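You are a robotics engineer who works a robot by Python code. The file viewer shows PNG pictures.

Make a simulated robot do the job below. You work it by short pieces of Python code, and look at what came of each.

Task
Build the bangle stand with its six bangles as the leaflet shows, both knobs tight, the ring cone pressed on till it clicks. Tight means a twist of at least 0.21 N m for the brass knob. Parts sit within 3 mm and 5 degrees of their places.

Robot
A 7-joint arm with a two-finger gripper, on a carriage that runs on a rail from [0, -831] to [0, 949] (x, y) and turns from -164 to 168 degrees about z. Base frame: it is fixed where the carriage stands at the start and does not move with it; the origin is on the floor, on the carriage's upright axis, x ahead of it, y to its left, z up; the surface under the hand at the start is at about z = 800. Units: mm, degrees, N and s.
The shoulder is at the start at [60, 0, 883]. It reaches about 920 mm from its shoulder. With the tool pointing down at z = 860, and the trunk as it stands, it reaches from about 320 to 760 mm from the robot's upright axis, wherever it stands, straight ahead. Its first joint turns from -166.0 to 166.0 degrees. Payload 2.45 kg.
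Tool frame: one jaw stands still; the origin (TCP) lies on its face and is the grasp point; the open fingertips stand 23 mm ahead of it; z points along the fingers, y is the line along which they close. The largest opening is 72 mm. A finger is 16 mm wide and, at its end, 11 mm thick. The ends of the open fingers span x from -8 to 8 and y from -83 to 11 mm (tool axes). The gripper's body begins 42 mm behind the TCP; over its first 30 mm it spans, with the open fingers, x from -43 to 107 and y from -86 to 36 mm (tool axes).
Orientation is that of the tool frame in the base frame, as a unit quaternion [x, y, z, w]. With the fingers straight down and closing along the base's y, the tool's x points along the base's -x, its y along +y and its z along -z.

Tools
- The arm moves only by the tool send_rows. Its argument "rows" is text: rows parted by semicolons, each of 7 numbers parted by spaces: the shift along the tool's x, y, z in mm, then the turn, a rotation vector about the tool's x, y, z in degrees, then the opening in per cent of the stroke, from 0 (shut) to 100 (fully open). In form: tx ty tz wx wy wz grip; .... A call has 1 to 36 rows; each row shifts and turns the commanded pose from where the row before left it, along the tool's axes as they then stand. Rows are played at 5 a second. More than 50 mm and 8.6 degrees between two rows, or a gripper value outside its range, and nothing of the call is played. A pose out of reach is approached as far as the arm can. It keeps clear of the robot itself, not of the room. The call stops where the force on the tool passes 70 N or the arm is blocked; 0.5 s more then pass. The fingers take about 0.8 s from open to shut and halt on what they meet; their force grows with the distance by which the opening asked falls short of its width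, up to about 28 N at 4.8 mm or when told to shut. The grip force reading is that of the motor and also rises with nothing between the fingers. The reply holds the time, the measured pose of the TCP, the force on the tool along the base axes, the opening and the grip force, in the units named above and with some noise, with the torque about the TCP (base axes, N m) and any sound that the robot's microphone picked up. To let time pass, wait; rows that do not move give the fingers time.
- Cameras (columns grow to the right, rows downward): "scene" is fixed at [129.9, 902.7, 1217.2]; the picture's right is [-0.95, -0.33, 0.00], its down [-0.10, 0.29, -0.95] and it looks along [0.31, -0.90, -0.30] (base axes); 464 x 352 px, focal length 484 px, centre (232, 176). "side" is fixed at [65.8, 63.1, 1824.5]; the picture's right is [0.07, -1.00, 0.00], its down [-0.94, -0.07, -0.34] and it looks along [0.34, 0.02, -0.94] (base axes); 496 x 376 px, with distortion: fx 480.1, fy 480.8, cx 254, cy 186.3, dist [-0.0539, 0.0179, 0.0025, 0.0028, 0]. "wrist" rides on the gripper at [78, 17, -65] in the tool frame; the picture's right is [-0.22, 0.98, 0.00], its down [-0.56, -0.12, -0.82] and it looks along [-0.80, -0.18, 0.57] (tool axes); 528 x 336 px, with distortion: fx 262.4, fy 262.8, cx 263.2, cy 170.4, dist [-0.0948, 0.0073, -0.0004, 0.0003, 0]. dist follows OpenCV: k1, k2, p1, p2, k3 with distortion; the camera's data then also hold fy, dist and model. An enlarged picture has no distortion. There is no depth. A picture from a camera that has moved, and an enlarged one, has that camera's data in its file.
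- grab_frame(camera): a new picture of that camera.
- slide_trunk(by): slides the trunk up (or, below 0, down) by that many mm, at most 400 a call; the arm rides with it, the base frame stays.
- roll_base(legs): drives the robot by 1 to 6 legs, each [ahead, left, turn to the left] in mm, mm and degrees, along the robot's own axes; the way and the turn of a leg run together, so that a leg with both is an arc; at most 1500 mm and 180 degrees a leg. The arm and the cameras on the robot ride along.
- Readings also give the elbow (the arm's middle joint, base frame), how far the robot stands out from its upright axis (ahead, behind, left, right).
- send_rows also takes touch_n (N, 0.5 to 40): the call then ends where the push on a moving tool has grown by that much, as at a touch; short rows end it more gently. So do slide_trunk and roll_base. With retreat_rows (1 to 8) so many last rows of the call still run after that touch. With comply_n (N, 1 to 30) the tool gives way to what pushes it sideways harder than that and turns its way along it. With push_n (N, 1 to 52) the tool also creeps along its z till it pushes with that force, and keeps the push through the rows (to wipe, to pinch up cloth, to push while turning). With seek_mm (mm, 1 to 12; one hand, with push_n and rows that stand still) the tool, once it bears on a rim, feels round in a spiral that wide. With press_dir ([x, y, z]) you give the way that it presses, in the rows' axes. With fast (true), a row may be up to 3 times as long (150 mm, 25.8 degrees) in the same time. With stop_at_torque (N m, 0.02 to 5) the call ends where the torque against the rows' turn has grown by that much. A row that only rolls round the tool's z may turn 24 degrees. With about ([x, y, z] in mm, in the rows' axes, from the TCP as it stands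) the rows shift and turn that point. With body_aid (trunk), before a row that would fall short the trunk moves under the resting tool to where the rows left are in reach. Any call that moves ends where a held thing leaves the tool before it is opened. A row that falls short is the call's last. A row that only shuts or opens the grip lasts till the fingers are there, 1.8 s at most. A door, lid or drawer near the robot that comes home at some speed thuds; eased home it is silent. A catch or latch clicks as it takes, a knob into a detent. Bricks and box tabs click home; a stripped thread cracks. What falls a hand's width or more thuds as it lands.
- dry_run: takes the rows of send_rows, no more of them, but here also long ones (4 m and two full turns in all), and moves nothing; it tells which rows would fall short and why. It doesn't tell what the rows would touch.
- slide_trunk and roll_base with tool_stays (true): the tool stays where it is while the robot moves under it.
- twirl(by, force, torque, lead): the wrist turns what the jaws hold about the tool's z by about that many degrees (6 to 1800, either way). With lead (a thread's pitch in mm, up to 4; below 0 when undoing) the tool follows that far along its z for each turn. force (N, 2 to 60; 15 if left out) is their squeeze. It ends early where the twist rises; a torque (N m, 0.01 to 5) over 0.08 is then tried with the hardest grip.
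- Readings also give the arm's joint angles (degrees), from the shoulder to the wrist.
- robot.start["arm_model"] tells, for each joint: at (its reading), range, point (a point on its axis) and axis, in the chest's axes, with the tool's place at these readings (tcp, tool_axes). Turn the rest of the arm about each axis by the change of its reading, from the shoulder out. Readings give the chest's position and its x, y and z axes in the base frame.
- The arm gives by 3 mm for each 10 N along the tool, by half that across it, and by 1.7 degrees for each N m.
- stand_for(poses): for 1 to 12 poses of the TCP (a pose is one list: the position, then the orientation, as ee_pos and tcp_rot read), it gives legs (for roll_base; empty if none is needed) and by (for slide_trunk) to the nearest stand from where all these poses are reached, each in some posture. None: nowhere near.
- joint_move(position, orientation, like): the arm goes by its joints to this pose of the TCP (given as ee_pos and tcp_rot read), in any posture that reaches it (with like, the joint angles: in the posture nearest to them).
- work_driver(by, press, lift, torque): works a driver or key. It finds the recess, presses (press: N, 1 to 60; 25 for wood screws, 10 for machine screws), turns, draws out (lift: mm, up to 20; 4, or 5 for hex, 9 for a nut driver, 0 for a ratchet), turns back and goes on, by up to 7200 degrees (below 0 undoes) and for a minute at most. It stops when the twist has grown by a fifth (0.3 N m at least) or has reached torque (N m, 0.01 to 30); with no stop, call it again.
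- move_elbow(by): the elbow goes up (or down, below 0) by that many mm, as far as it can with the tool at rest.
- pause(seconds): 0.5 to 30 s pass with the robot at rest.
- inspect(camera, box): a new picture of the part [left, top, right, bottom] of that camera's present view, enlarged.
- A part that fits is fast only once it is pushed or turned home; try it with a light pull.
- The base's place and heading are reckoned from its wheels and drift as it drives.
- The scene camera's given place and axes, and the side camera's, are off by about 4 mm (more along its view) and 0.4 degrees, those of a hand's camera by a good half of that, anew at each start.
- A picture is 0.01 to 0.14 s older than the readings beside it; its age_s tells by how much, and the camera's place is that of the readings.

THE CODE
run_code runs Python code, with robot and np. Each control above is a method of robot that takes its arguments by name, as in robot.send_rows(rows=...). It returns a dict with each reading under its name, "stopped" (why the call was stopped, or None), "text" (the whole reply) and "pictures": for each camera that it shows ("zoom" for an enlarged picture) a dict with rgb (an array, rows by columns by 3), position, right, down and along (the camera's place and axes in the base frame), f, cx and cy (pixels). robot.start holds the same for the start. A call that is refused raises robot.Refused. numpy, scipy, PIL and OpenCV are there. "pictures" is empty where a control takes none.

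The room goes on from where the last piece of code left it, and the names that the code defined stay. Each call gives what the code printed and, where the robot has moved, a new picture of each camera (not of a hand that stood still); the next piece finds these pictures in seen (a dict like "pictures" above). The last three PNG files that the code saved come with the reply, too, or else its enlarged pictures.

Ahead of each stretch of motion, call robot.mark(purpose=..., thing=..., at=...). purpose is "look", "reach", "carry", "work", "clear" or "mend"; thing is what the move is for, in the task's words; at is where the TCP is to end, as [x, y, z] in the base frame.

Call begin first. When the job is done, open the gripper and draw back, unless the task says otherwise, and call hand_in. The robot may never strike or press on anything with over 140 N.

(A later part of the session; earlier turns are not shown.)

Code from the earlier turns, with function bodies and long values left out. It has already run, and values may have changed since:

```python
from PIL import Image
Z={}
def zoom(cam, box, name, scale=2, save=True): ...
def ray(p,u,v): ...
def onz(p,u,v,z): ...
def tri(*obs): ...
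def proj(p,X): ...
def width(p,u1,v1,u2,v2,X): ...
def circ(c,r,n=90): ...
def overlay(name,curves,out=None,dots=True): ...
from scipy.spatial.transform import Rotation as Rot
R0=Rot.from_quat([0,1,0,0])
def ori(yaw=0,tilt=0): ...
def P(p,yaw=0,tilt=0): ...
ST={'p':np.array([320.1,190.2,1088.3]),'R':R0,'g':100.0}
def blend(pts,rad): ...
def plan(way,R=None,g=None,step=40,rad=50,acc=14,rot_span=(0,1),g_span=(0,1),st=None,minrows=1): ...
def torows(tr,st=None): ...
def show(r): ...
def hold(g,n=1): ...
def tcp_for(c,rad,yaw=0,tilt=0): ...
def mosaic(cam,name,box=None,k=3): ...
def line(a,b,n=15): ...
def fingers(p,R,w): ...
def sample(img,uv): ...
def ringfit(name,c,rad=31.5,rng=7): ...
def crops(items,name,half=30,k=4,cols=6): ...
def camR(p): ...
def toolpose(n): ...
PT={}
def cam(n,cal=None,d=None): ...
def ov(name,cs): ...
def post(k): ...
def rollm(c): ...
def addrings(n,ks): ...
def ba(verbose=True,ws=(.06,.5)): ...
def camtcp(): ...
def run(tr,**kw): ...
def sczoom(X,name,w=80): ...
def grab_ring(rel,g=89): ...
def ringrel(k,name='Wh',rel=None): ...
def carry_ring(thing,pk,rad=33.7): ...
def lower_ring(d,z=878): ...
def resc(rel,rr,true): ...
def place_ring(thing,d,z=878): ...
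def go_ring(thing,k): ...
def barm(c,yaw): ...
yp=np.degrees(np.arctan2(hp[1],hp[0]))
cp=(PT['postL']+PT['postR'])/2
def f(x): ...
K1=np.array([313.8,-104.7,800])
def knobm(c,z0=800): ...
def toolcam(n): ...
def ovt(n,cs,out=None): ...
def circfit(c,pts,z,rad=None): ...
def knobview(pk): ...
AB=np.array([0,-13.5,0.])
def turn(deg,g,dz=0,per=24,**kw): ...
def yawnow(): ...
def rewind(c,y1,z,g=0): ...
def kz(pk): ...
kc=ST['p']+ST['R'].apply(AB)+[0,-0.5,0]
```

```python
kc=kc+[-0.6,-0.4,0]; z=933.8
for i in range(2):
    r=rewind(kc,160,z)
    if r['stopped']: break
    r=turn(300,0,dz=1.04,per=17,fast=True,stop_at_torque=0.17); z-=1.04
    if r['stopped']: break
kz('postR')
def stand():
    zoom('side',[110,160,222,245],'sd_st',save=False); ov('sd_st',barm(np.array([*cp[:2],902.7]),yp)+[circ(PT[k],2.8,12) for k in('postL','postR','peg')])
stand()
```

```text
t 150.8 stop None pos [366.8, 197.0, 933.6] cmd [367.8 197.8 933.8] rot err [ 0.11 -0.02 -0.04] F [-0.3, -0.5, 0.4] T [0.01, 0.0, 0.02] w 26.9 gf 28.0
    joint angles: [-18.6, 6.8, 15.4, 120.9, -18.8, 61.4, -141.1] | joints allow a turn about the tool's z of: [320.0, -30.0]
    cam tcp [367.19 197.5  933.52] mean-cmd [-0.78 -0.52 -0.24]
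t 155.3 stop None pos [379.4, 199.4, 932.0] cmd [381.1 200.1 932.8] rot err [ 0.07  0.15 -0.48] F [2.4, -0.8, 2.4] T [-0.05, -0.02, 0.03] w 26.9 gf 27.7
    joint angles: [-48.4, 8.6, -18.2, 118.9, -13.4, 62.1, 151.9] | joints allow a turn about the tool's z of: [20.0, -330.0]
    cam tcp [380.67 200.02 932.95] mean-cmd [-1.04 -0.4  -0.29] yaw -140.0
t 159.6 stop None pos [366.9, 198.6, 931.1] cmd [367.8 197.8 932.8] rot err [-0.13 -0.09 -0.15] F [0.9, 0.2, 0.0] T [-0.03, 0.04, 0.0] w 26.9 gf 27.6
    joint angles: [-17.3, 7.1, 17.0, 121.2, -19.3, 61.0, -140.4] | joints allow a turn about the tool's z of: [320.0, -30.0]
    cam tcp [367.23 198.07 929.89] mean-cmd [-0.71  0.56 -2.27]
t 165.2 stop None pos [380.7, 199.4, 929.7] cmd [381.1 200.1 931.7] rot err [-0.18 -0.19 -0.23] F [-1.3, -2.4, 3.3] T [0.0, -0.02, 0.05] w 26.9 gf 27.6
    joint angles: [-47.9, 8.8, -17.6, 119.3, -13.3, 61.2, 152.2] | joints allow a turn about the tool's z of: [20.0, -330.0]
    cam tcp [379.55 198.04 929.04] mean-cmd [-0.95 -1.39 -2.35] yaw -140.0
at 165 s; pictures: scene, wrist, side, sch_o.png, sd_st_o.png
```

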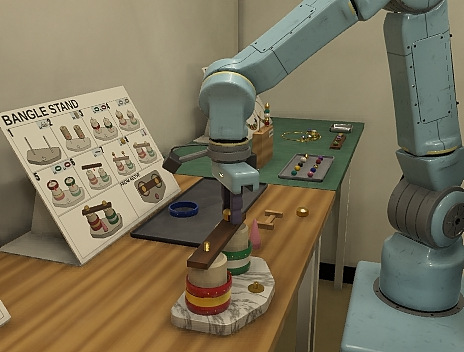

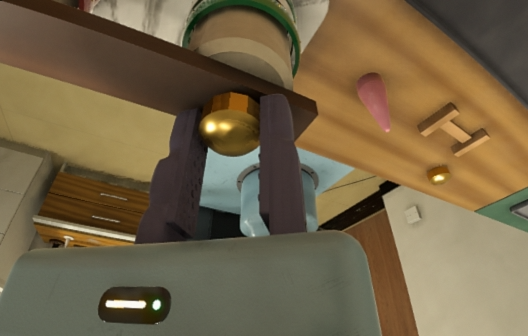

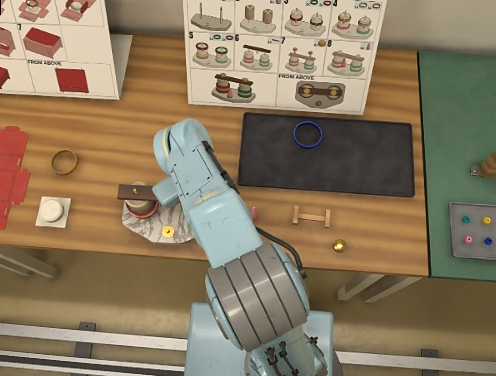

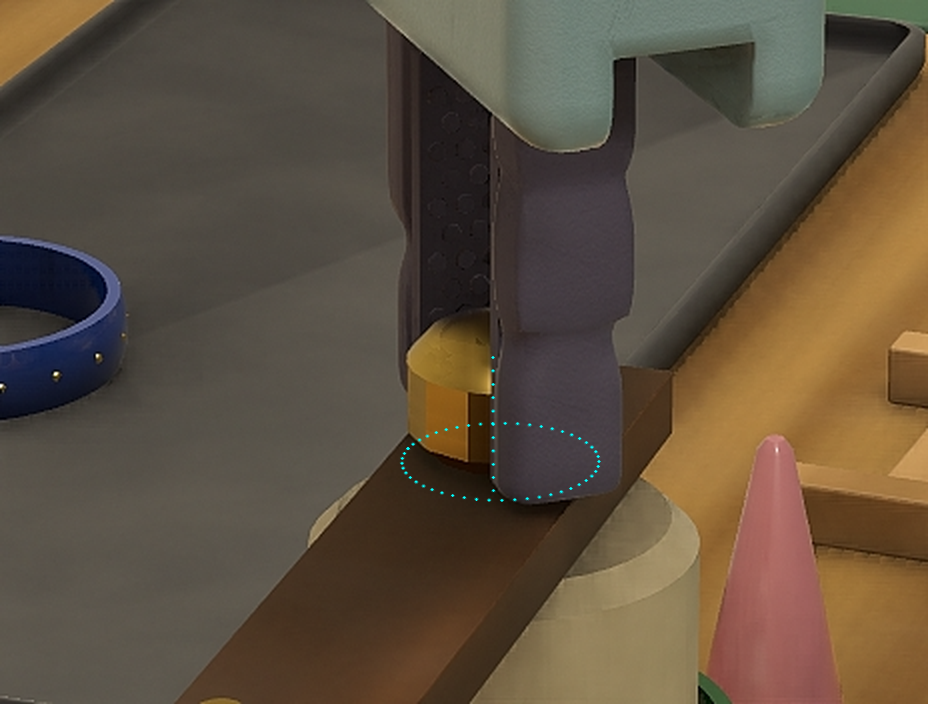

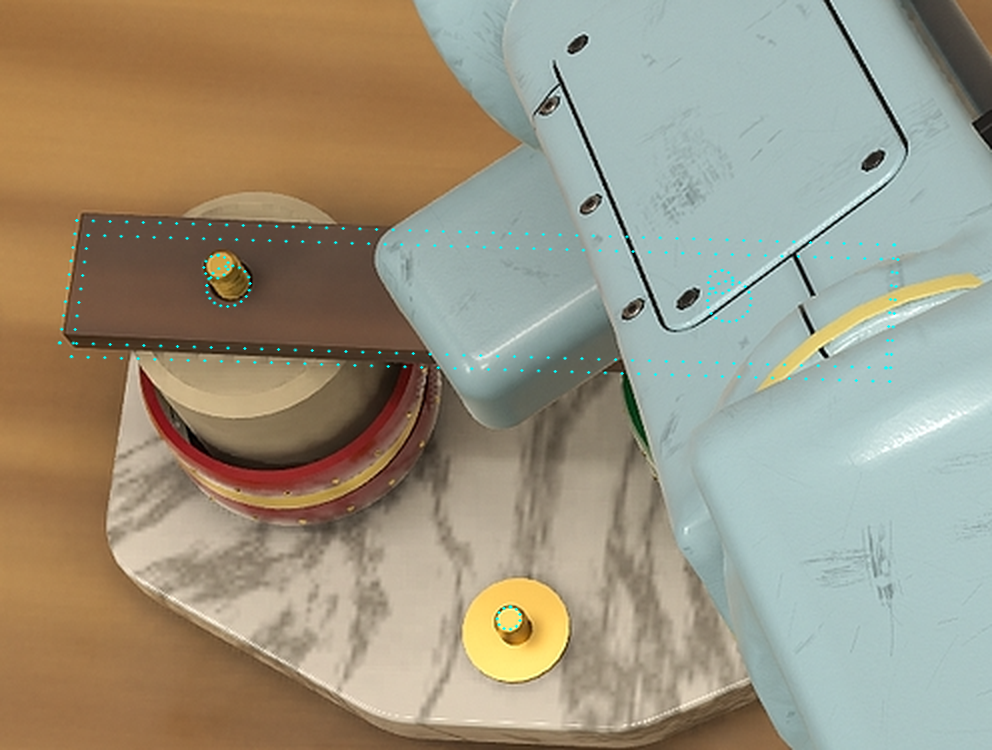

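```python
def gap(name='sch',box=(180,130,330,270)):
    im=Image.fromarray(Z[name]['rgb']).crop(box); im=im.resize((im.width*6,im.height*6),Image.BICUBIC).point(lambda v:int(255*(v/255)**0.5)); im.save('gap.png')
gap()
```

```text
at 165 s; pictures: gap.png
```

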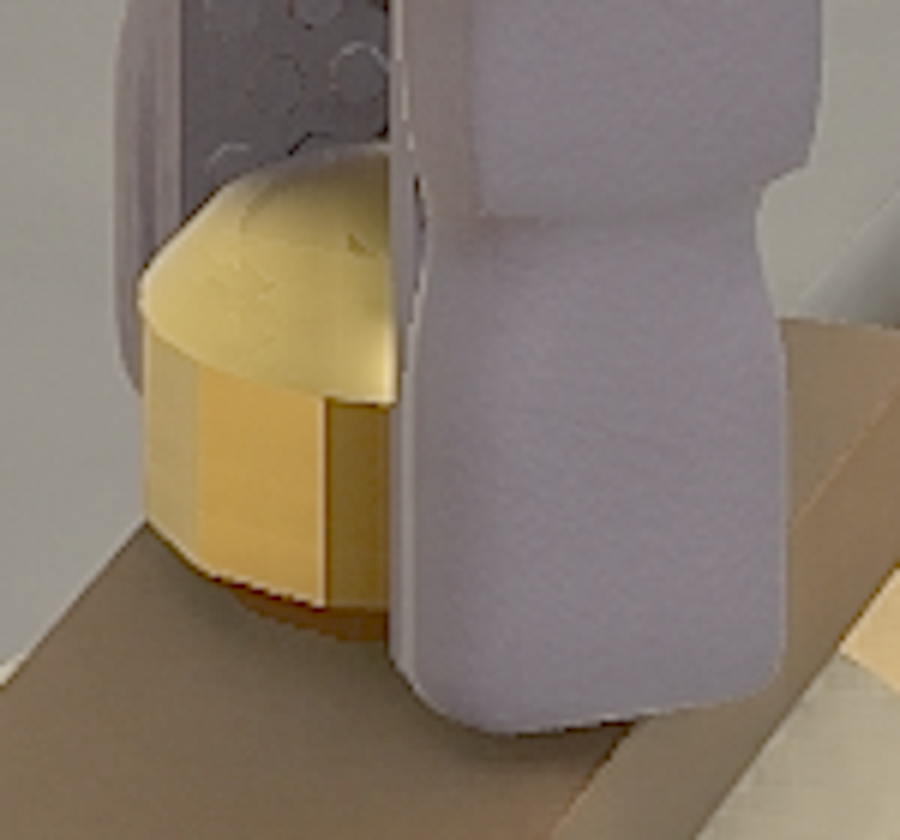

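```python
ST['p'][2]-=2.0
kc=kc+[-0.3,-0.2,0]
r=rewind(kc,160,932.0)
r=turn(300,0,dz=1.04,per=17,fast=True,stop_at_torque=0.15)
kz('postR')
if not r['stopped']:
    r=rewind(kc,160,931.0)
    r=turn(300,0,dz=1.04,per=8.4,stop_at_torque=0.14)
    Image.open('sch_o.png').save('prev.png'); kz('postR')
```

```text
t 169.3 stop None pos [366.5, 197.5, 931.8] cmd [367.5 197.6 932. ] rot err [-0.13 -0.09 -0.04] F [0.0, 0.2, 0.0] T [-0.04, 0.07, 0.04] w 27.3 gf 27.7
    joint angles: [-16.9, 7.1, 17.4, 121.2, -19.3, 61.0, -140.4] | joints allow a turn about the tool's z of: [320.0, -30.0]
    cam tcp [366.64 197.13 930.43] mean-cmd [-0.91 -0.25 -0.89]
t 173.4 stop stopped in row 17: the torque grew by the amount asked; the commanded pose is now the measured one pos [385.4, 210.2, 930.8] cmd [385.6 210.9 931. ] rot err [-0.15 -0.33  0.  ] F [-0.1, 3.3, -0.4] T [0.01, -0.05, -0.17] w 26.9 gf 27.9
    joint angles: [-43.0, 9.7, -11.1, 117.5, -14.7, 61.9, 101.4] | joints allow a turn about the tool's z of: [70.0, -280.0] | stopped in row 17: the torque grew by the amount asked; the commanded pose is now the measured one
    cam tcp [385.87 210.81 930.12] mean-cmd [ 0.06 -0.38 -0.5 ] yaw -87.3
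at 173 s; pictures: scene, wrist, side, sch_o.png
```

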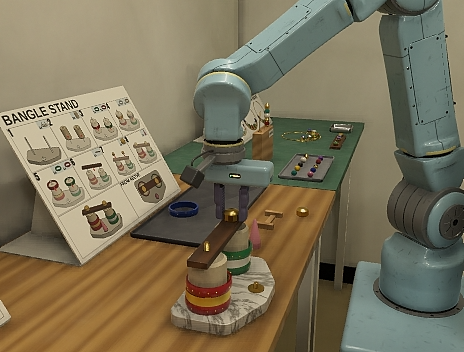

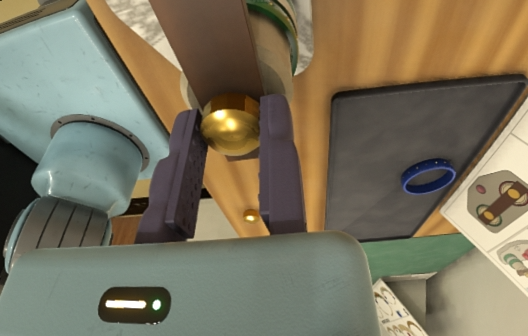

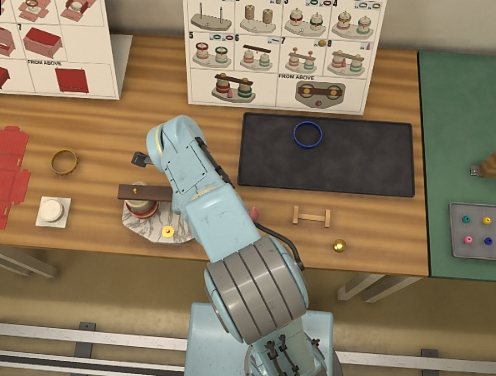

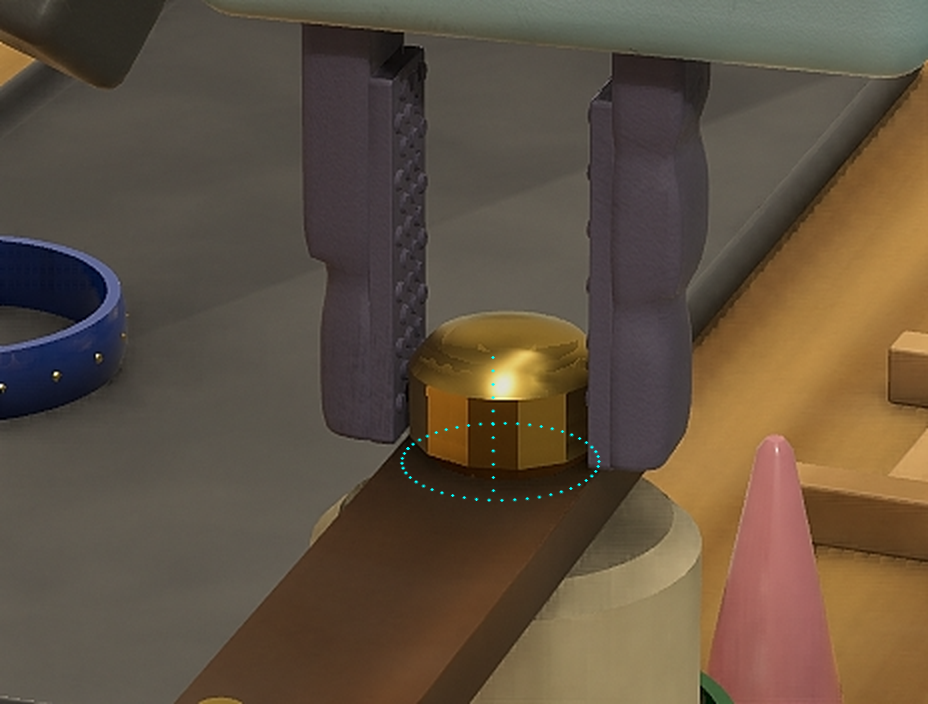

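```python
gap()
zoom('scene',[175,200,252,275],'sb',save=False); ov('sb',barm(np.array([cp[0],cp[1]-.7,902.7]),yp-0.9))
stand()
```

```text
at 173 s; pictures: gap.png, sb_o.png, sd_st_o.png
```

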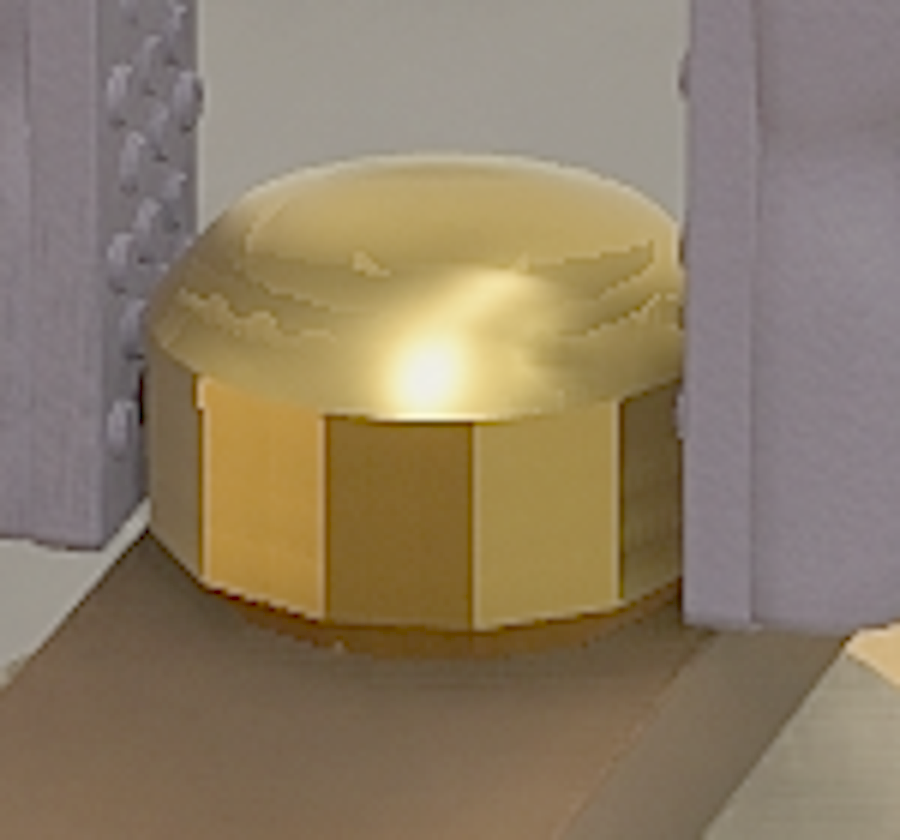

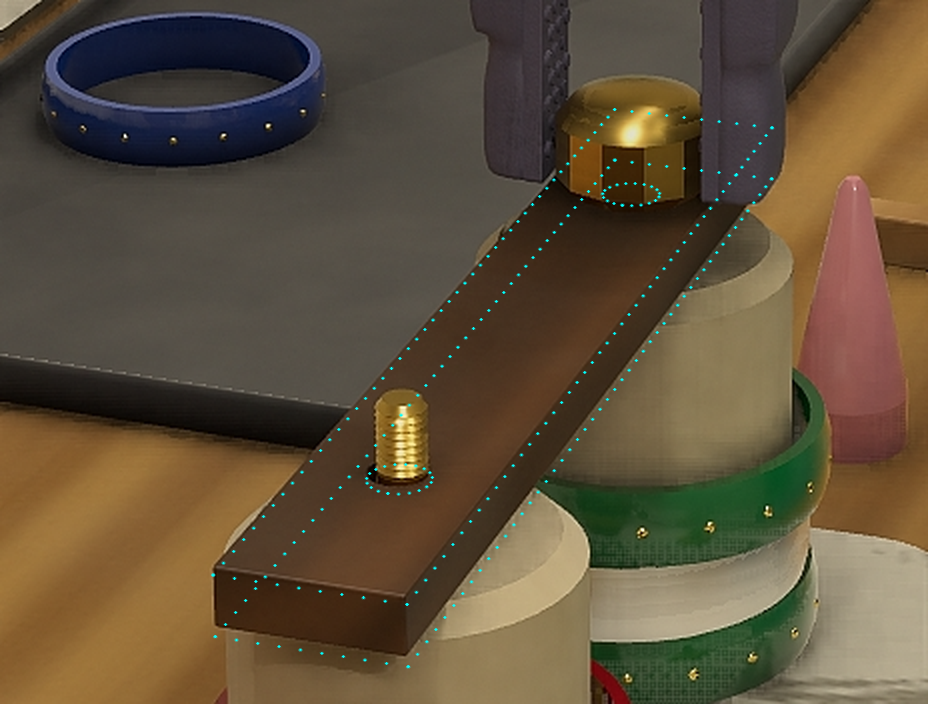

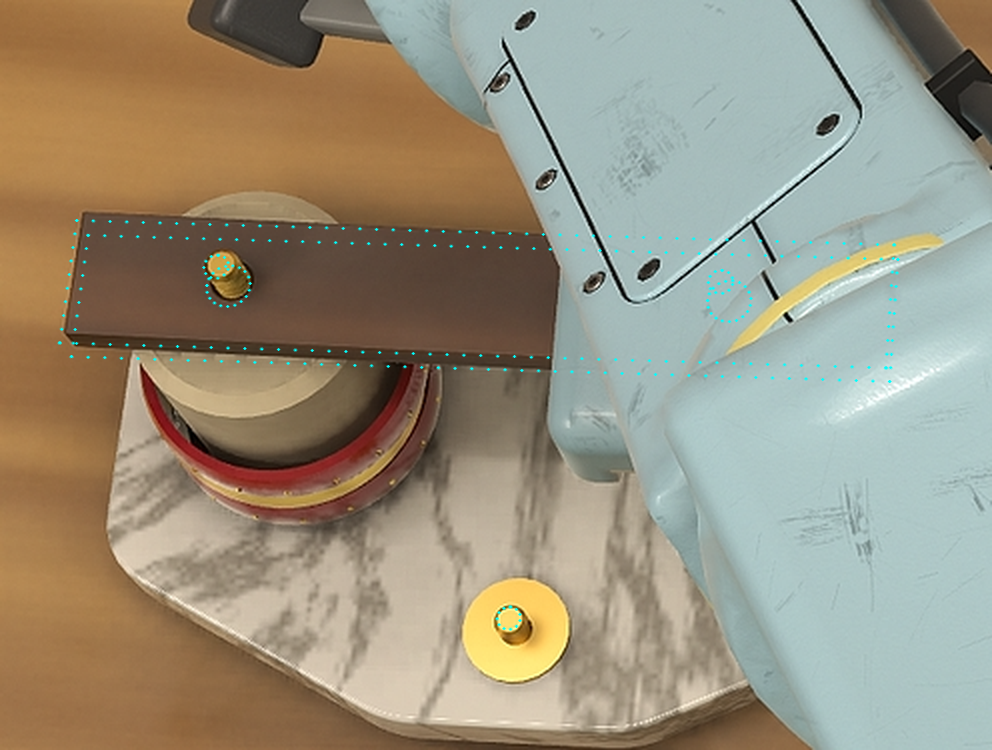

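```python
ST['p']=(np.array(r['ee_pos'])+camtcp())/2
def twist(r):
    F=np.array(r.get('mean force',r['contact_force'])); lever=ST['R'].apply([0,-13.5,19])/1000
    T=np.array(r['torque'])-np.cross(lever,F); print('    twist about knob %.3f'%T[2]); return T[2]
r=turn(12,0,dz=0.3,per=2,stop_at_torque=0.45); twist(r)
```

```text
t 174.9 stop None pos [385.3, 207.7, 930.5] cmd [385.5 207.7 930.2] rot err [-0.01 -0.16  0.89] F [-0.2, -0.1, 3.0] T [-0.04, 0.14, 0.22] w 26.9 gf 28.0
    joint angles: [-43.7, 9.6, -12.5, 117.7, -14.1, 61.9, 111.6] | joints allow a turn about the tool's z of: [60.0, -290.0]
    cam tcp [385.83 207.41 929.5 ] mean-cmd [ 0.09 -0.13 -0.16] yaw -99.3
    twist about knob 0.218
at 175 s; pictures: scene, wrist, side
```

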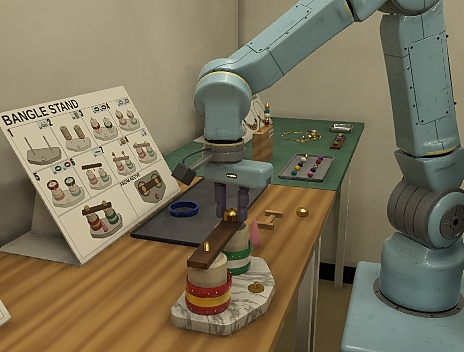

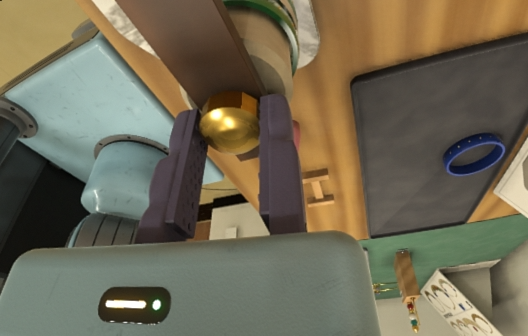

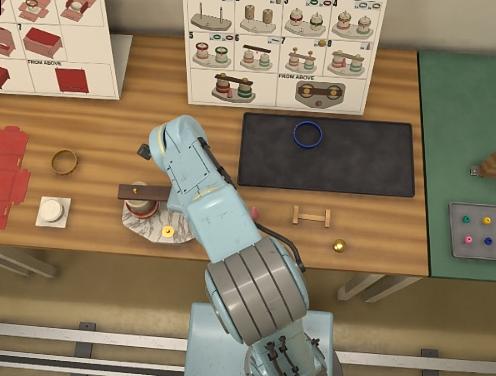

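```python
r=turn(10,0,dz=0.6,per=2,stop_at_torque=0.14); twist(r)
kz('postR'); stand()
```

```text
t 176.7 stop stopped in row 5: the torque grew by the amount asked; the commanded pose is now the measured one pos [383.6, 205.3, 931.2] cmd [385.  205.8 929.6] rot err [-0.19 -0.14  0.  ] F [1.1, 0.6, -0.2] T [-0.02, 0.0, -0.19] w 26.9 gf 28.3
    joint angles: [-44.6, 9.4, -13.7, 118.0, -14.1, 61.9, 120.7] | joints allow a turn about the tool's z of: [50.0, -300.0] | stopped in row 5: the torque grew by the amount asked; the commanded pose is now the measured one
    cam tcp [383.65 205.45 930.78] mean-cmd [-1.39 -0.39  1.43] yaw -107.7
    twist about knob -0.178
at 177 s; pictures: scene, wrist, side, sch_o.png, sd_st_o.png
```

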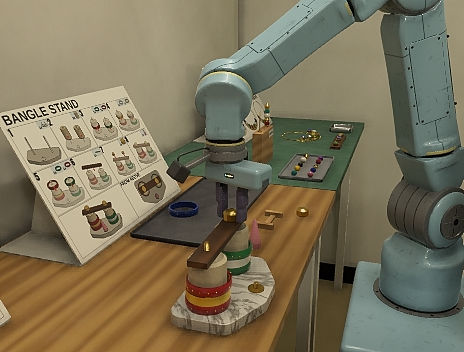

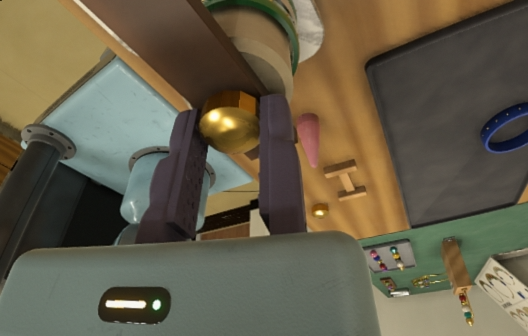

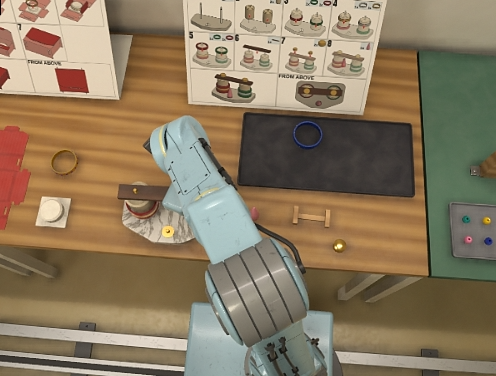

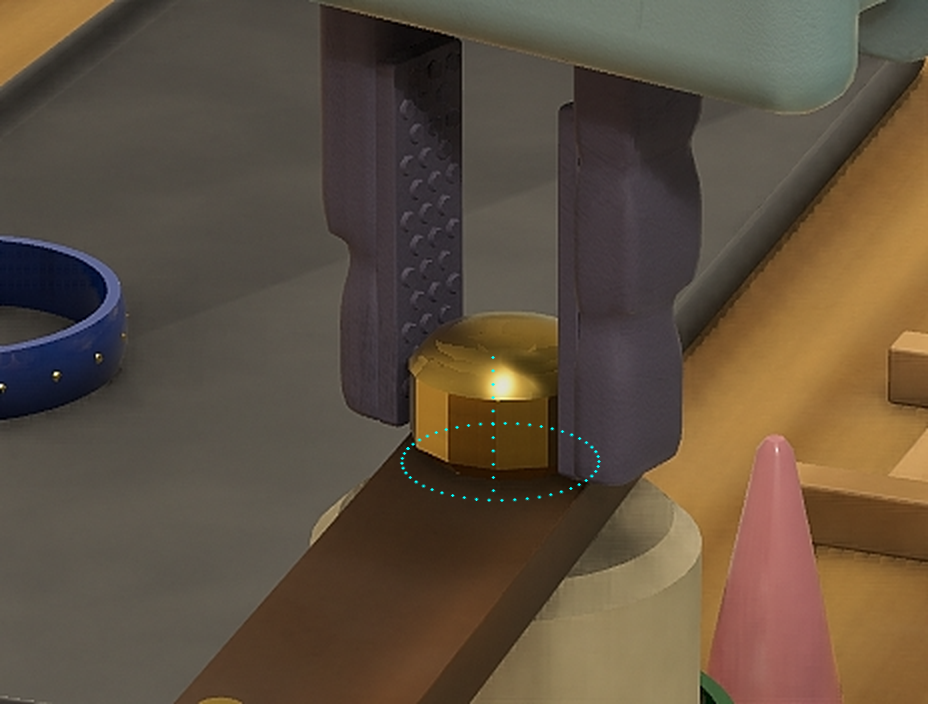

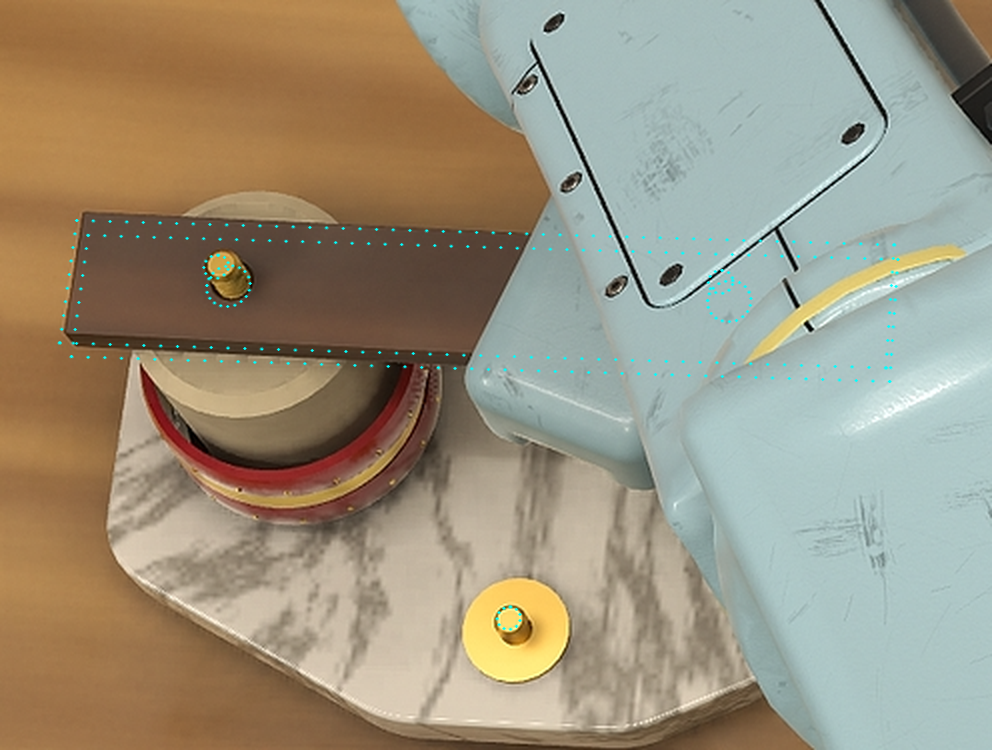

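```python
ST['p']=(np.array(r['ee_pos'])+camtcp())/2
r=turn(4,0,dz=0.8,per=1.4); twist(r)
kz('postR')
```

```text
t 177.6 stop None pos [383.6, 204.9, 931.2] cmd [383.3 204.5 930.2] rot err [-0.13  0.19  0.79] F [-1.4, 0.9, 3.5] T [0.0, 0.02, 0.26] w 26.9 gf 28.5
    joint angles: [-44.8, 9.4, -14.0, 118.1, -14.0, 61.9, 123.6] | joints allow a turn about the tool's z of: [50.0, -310.0]
    cam tcp [384.84 204.91 929.43] mean-cmd [0.92 0.41 0.13] yaw -111.7
    twist about knob 0.264
at 178 s; pictures: scene, wrist, side, sch_o.png
```

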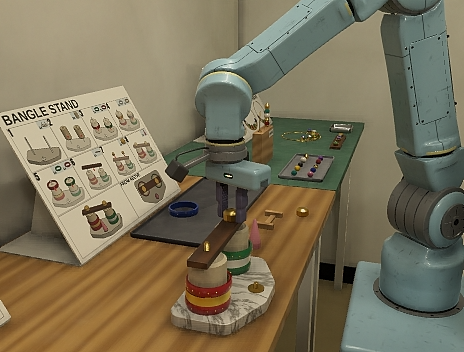

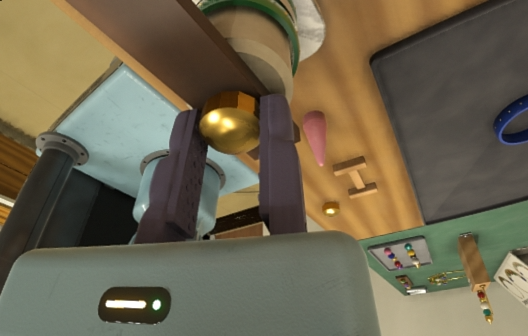

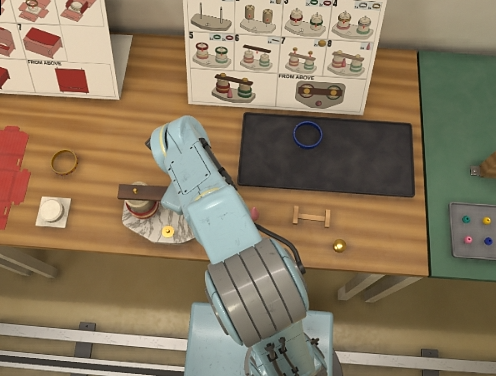

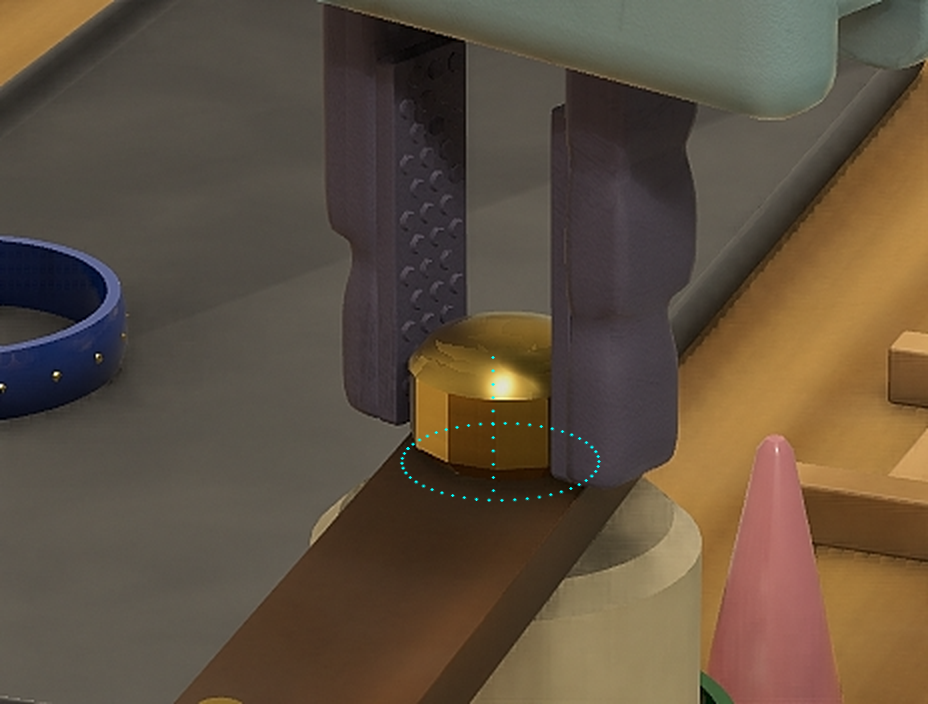

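```python
p=ST['p'].copy(); R=ST['R']
robot.mark(purpose='clear',thing='brass knob',at=(p+R.apply([0,4,-14])).tolist())
r=run([(p,R,56),(p+R.apply([0,3,-3]),R,56),(p+R.apply([0,4,-14]),R,56)])
p=ST['p'].copy()
for yk in (11,-19):
    t=tcp_for(K1,13.8,yk); t[2]=824; h=tcp_for(K1,18,yk); h[2]=852
    tr=plan([[p[0],p[1],985],h+[10,90,110],h+[0,0,55],h],rad=[30,60,30],R=ori(yk),rot_span=(0.03,0.97),step=44)
    d=robot.dry_run(rows=torows(tr+[(t+[-3,0,0],ori(yk),56)]))['text']; print(yk,len(tr),d)
    if d.startswith('every'): break
if d.startswith('every'):
    robot.mark(purpose='reach',thing='brass knob',at=[t[0],t[1],825.5])
    r=run(tr)
    zoom('wrist',[130,10,330,137],'wz',save=False); tp,Rt=toolpose('wz')
    ovt('wz',[circ([0,-18,40],14,50),circ([0,-18,51],14,50)])
    sczoom(K1+[0,0,20],'sch'); ov('sch',knobm(K1)+fingers(ST['p'],ST['R'],r['gripper_width']))
    stand()
```

```text
t 178.8 stop None pos [387.7, 202.7, 942.5] cmd [387.  203.  944.2] rot err [-0.09 -0.06 -0.04] F [0.2, -0.2, -0.1] T [0.02, 0.0, -0.01] w 40.2 gf 0.1
    joint angles: [-44.6, 8.8, -14.3, 116.4, -15.1, 64.7, 123.1] | joints allow a turn about the tool's z of: [50.0, -300.0]
    cam tcp [388.22 203.53 941.22] mean-cmd [ 0.94  0.11 -2.33]
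11 19 every row is in reach
t 183.0 stop None pos [311.9, -87.2, 850.6] cmd [310.4 -87.  852. ] rot err [-0.46 -0.04  0.25] F [-0.9, 0.2, -0.2] T [0.02, 0.0, -0.01] w 40.2 gf 0.0
    joint angles: [-33.0, 5.0, -54.4, 144.5, -2.8, 37.7, -48.1] | joints allow a turn about the tool's z of: [360.0, -130.0]
    cam tcp [311.57 -87.4  850.6 ] mean-cmd [ 1.37 -0.27 -1.4 ]
at 183 s; pictures: scene, wrist, side, wz_o.png, sch_o.png, sd_st_o.png
```

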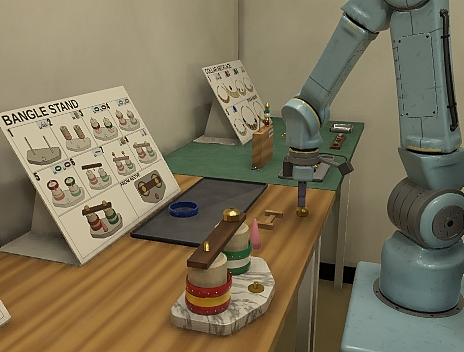

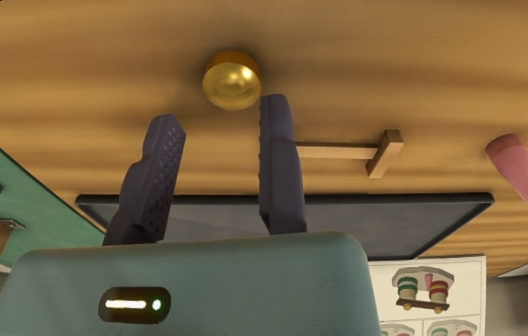

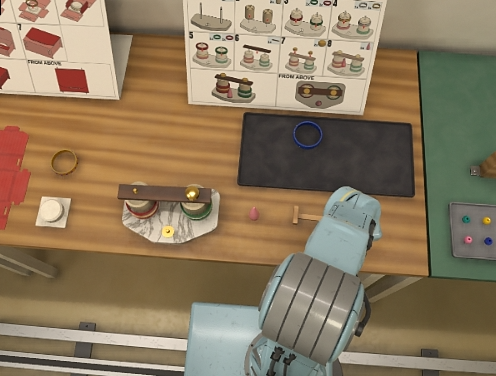

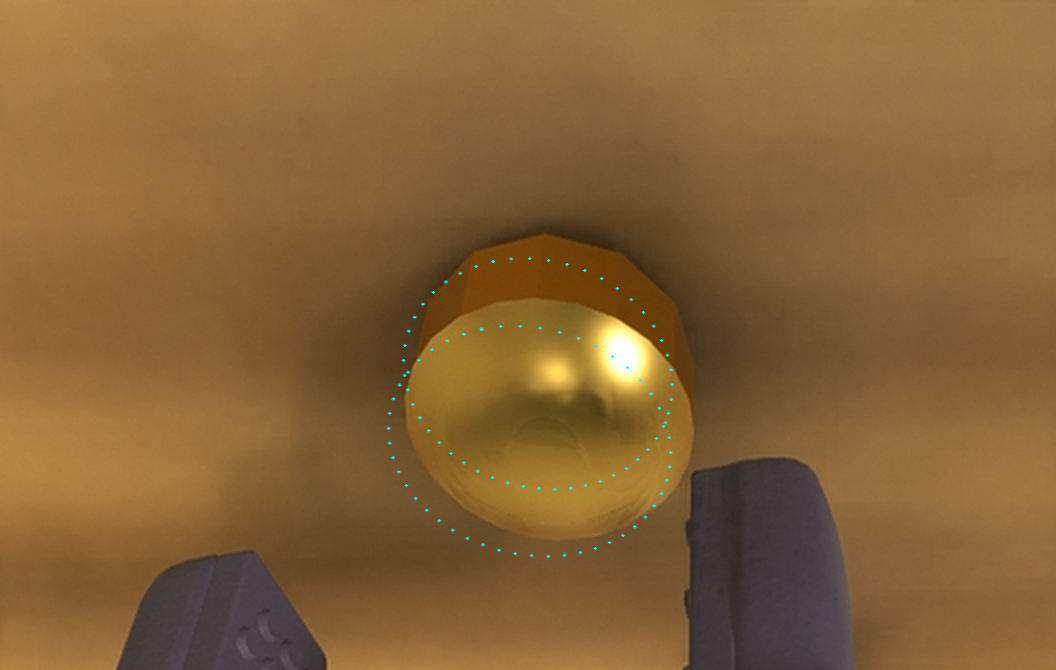

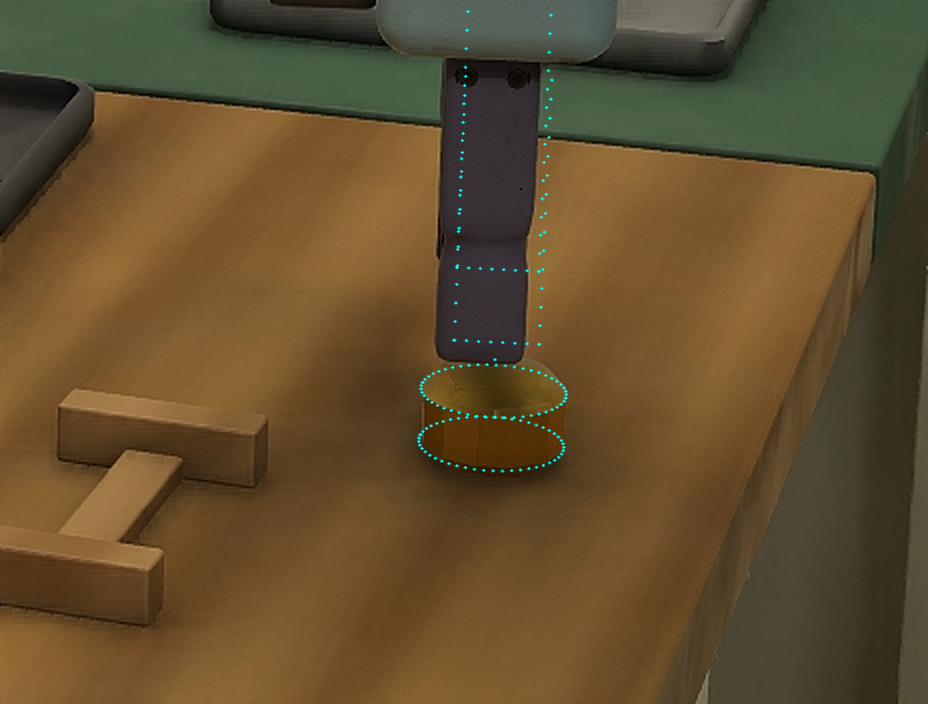

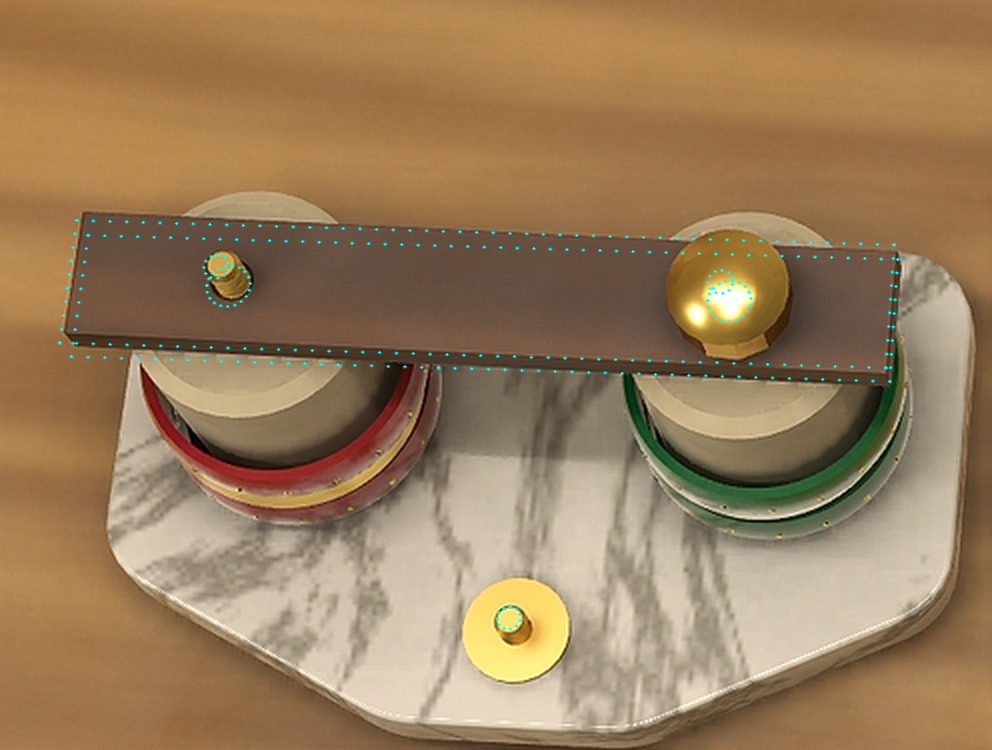

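```python
tc=toolcam('wz')
x,e=circfit(tc,[(405,402),(532,298),(693,430),(558,541),(432,337),(665,355)],38.5); print(x,e)
R=ST['R']; p=ST['p'].copy()
t=p+R.apply([x[0],x[1]+13.8,0]); t[2]=827.0
tr=[(p+R.apply([x[0]*.7,0,10]),R,56),(t+R.apply([0,2,-4]),R,56),(t,R,56),(t,R,0)]
print(t,robot.dry_run(rows=torows(tr))['text'])
PT['postL0']=PT['postL'].copy()
print(onz(cam('sd_st'),222,264,916),tri((cam('sd_st'),222,264),(cam('sb'),401,396)))
```

```text
[  3.08 -14.88  14.03] 0.15006562252614408
[307.55 -88.68 827.  ] every row is in reach
[369.52 323.48 916.  ] (array([369.5, 323.4, 916.1]), [0.0, 0.0])
at 183 s; pictures: scene, wrist, side
```

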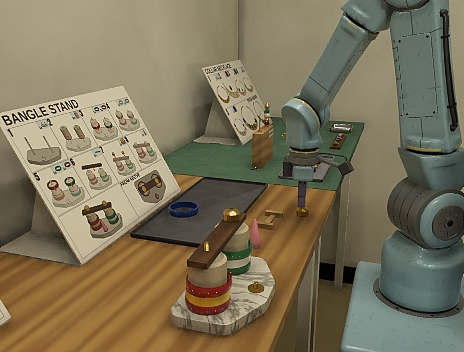

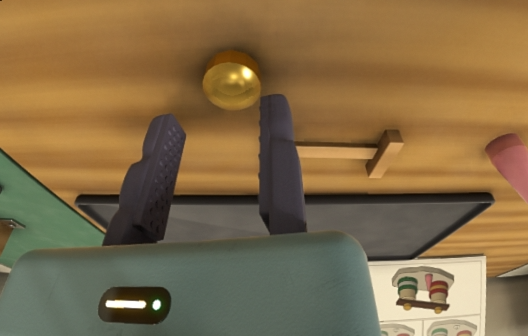

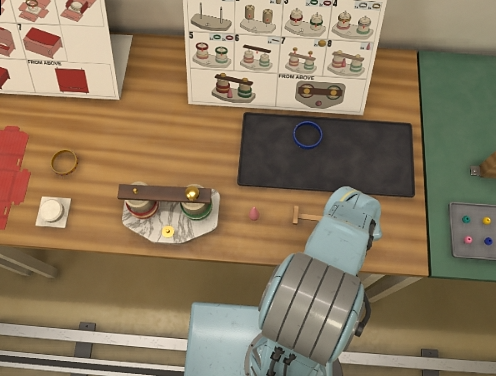

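```python
PT['postL']=np.array([369.5,323.45,916.05])
tr[0]=(p+R.apply([x[0]*.7,1,10]),R,56)
r=run(tr)
zoom('wrist',[130,40,330,167],'wz',save=False)
ovt('wz',[circ([0,-13.5,13.8],14,50),circ([0,-13.5,24.3],14,50)])
sczoom(K1+[0,0,20],'sch'); ov('sch',knobm(K1)+fingers(ST['p'],ST['R'],r['gripper_width']))
```

```text
t 184.7 stop None pos [309.5, -90.3, 826.2] cmd [307.5 -88.7 827. ] rot err [-0.13  0.1   0.02] F [-0.3, 0.2, 0.2] T [0.02, 0.02, 0.02] w 26.9 gf 28.4
    joint angles: [-26.7, 10.0, -50.5, 146.7, 8.2, 32.2, -57.4] | joints allow a turn about the tool's z of: [360.0, -130.0]
    cam tcp [308.84 -89.41 827.15] mean-cmd [ 1.62 -1.17 -0.33]
at 185 s; pictures: scene, wrist, side, wz_o.png, sch_o.png
```

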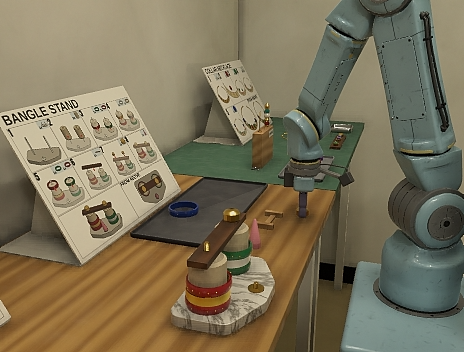

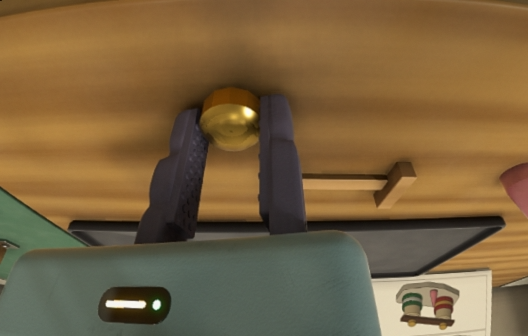

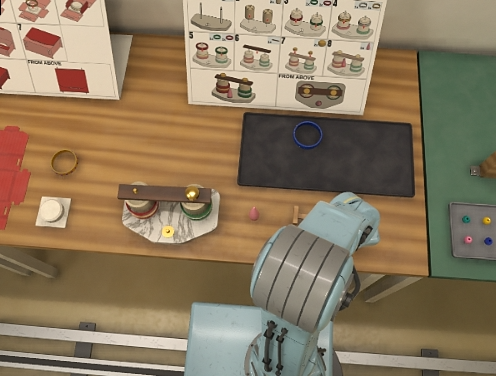

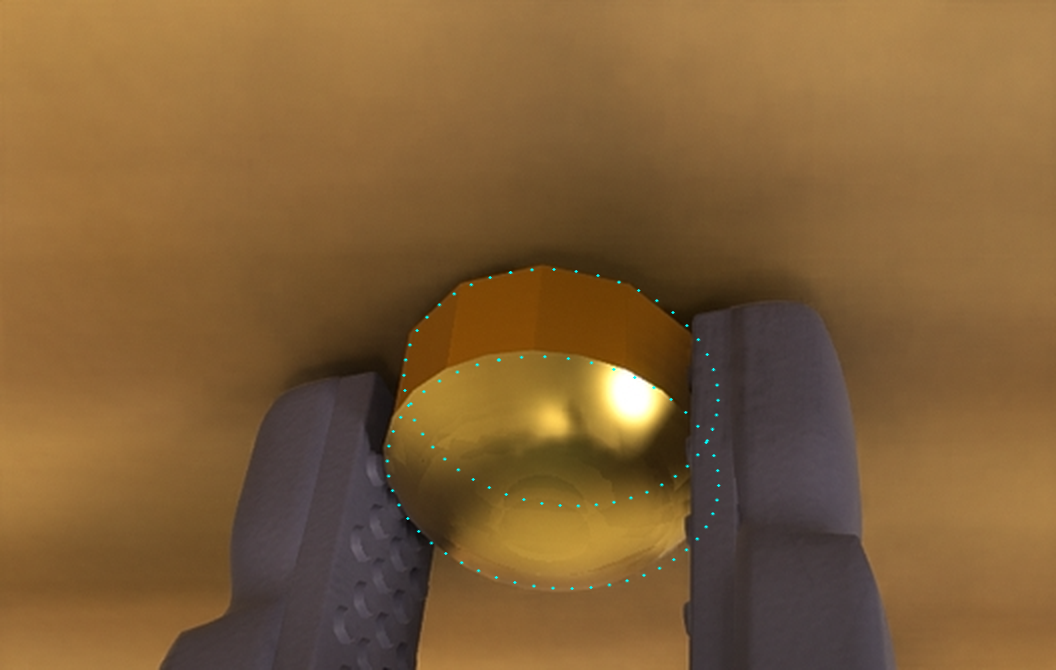

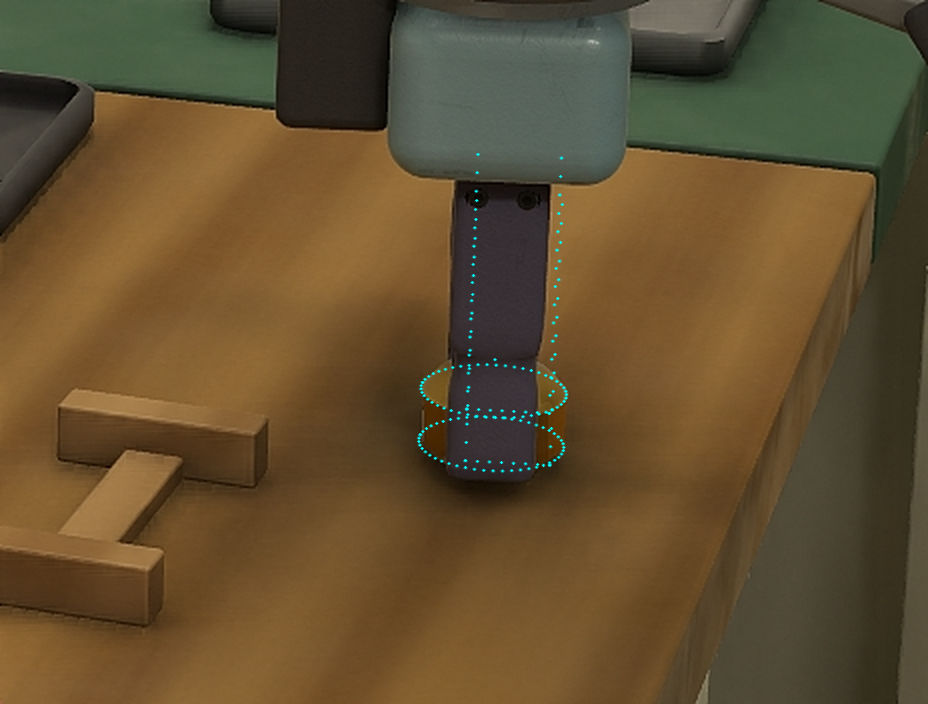

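```python
ST['p']=ST['p']+[2.3,-1.5,-0.8]
ys=170; p=ST['p'].copy()
t=tcp_for(PT['postL'],13.5,ys)+[-0.5,1.0,25.8+8]
robot.mark(purpose='carry',thing='brass knob',at=(t-[0,0,13]).tolist())
tr=plan([[p[0],p[1],900],[335,70,978],[t[0],t[1],978],t],rad=[50,60,24],R=ori(ys),rot_span=(0.04,1),step=44)
d=robot.dry_run(rows=torows(tr))['text']; print(len(tr),d)
def knobview(pk):
    zoom('wrist',[130,10,330,137],'wz',save=False)
    zz=ST['p'][2]-903.6
    ovt('wz',[circ([0,-13.5,13.8],14,50),circ([0,-13.5,24.3],14,50),circ([0,-13.5,zz],4,24),circ([0,-13.5,zz+9],24,80)])
    c=PT[pk]; kc=ST['p']+ST['R'].apply([0,-13.5,25.8])
    sczoom(c+[0,0,5],'sch'); ov('sch',knobm(c,kc[2])+[circ(c,2.8,14)])
if d.startswith('every'):
    r=run(tr); knobview('postL')
```

```text
23 every row is in reach
t 189.7 stop None pos [366.2, 312.6, 949.5] cmd [366.7 311.2 949.8] rot err [-0.26 -0.32  0.24] F [-0.8, 0.1, 0.3] T [-0.03, -0.02, 0.02] w 26.9 gf 27.9
    joint angles: [-66.7, 15.9, -25.6, 106.5, -11.8, 69.7, -151.3] | joints allow a turn about the tool's z of: [360.0, -20.0]
    cam tcp [365.95 312.12 947.32] mean-cmd [-0.58  1.21 -1.44]
at 190 s; pictures: scene, wrist, side, wz_o.png, sch_o.png
```

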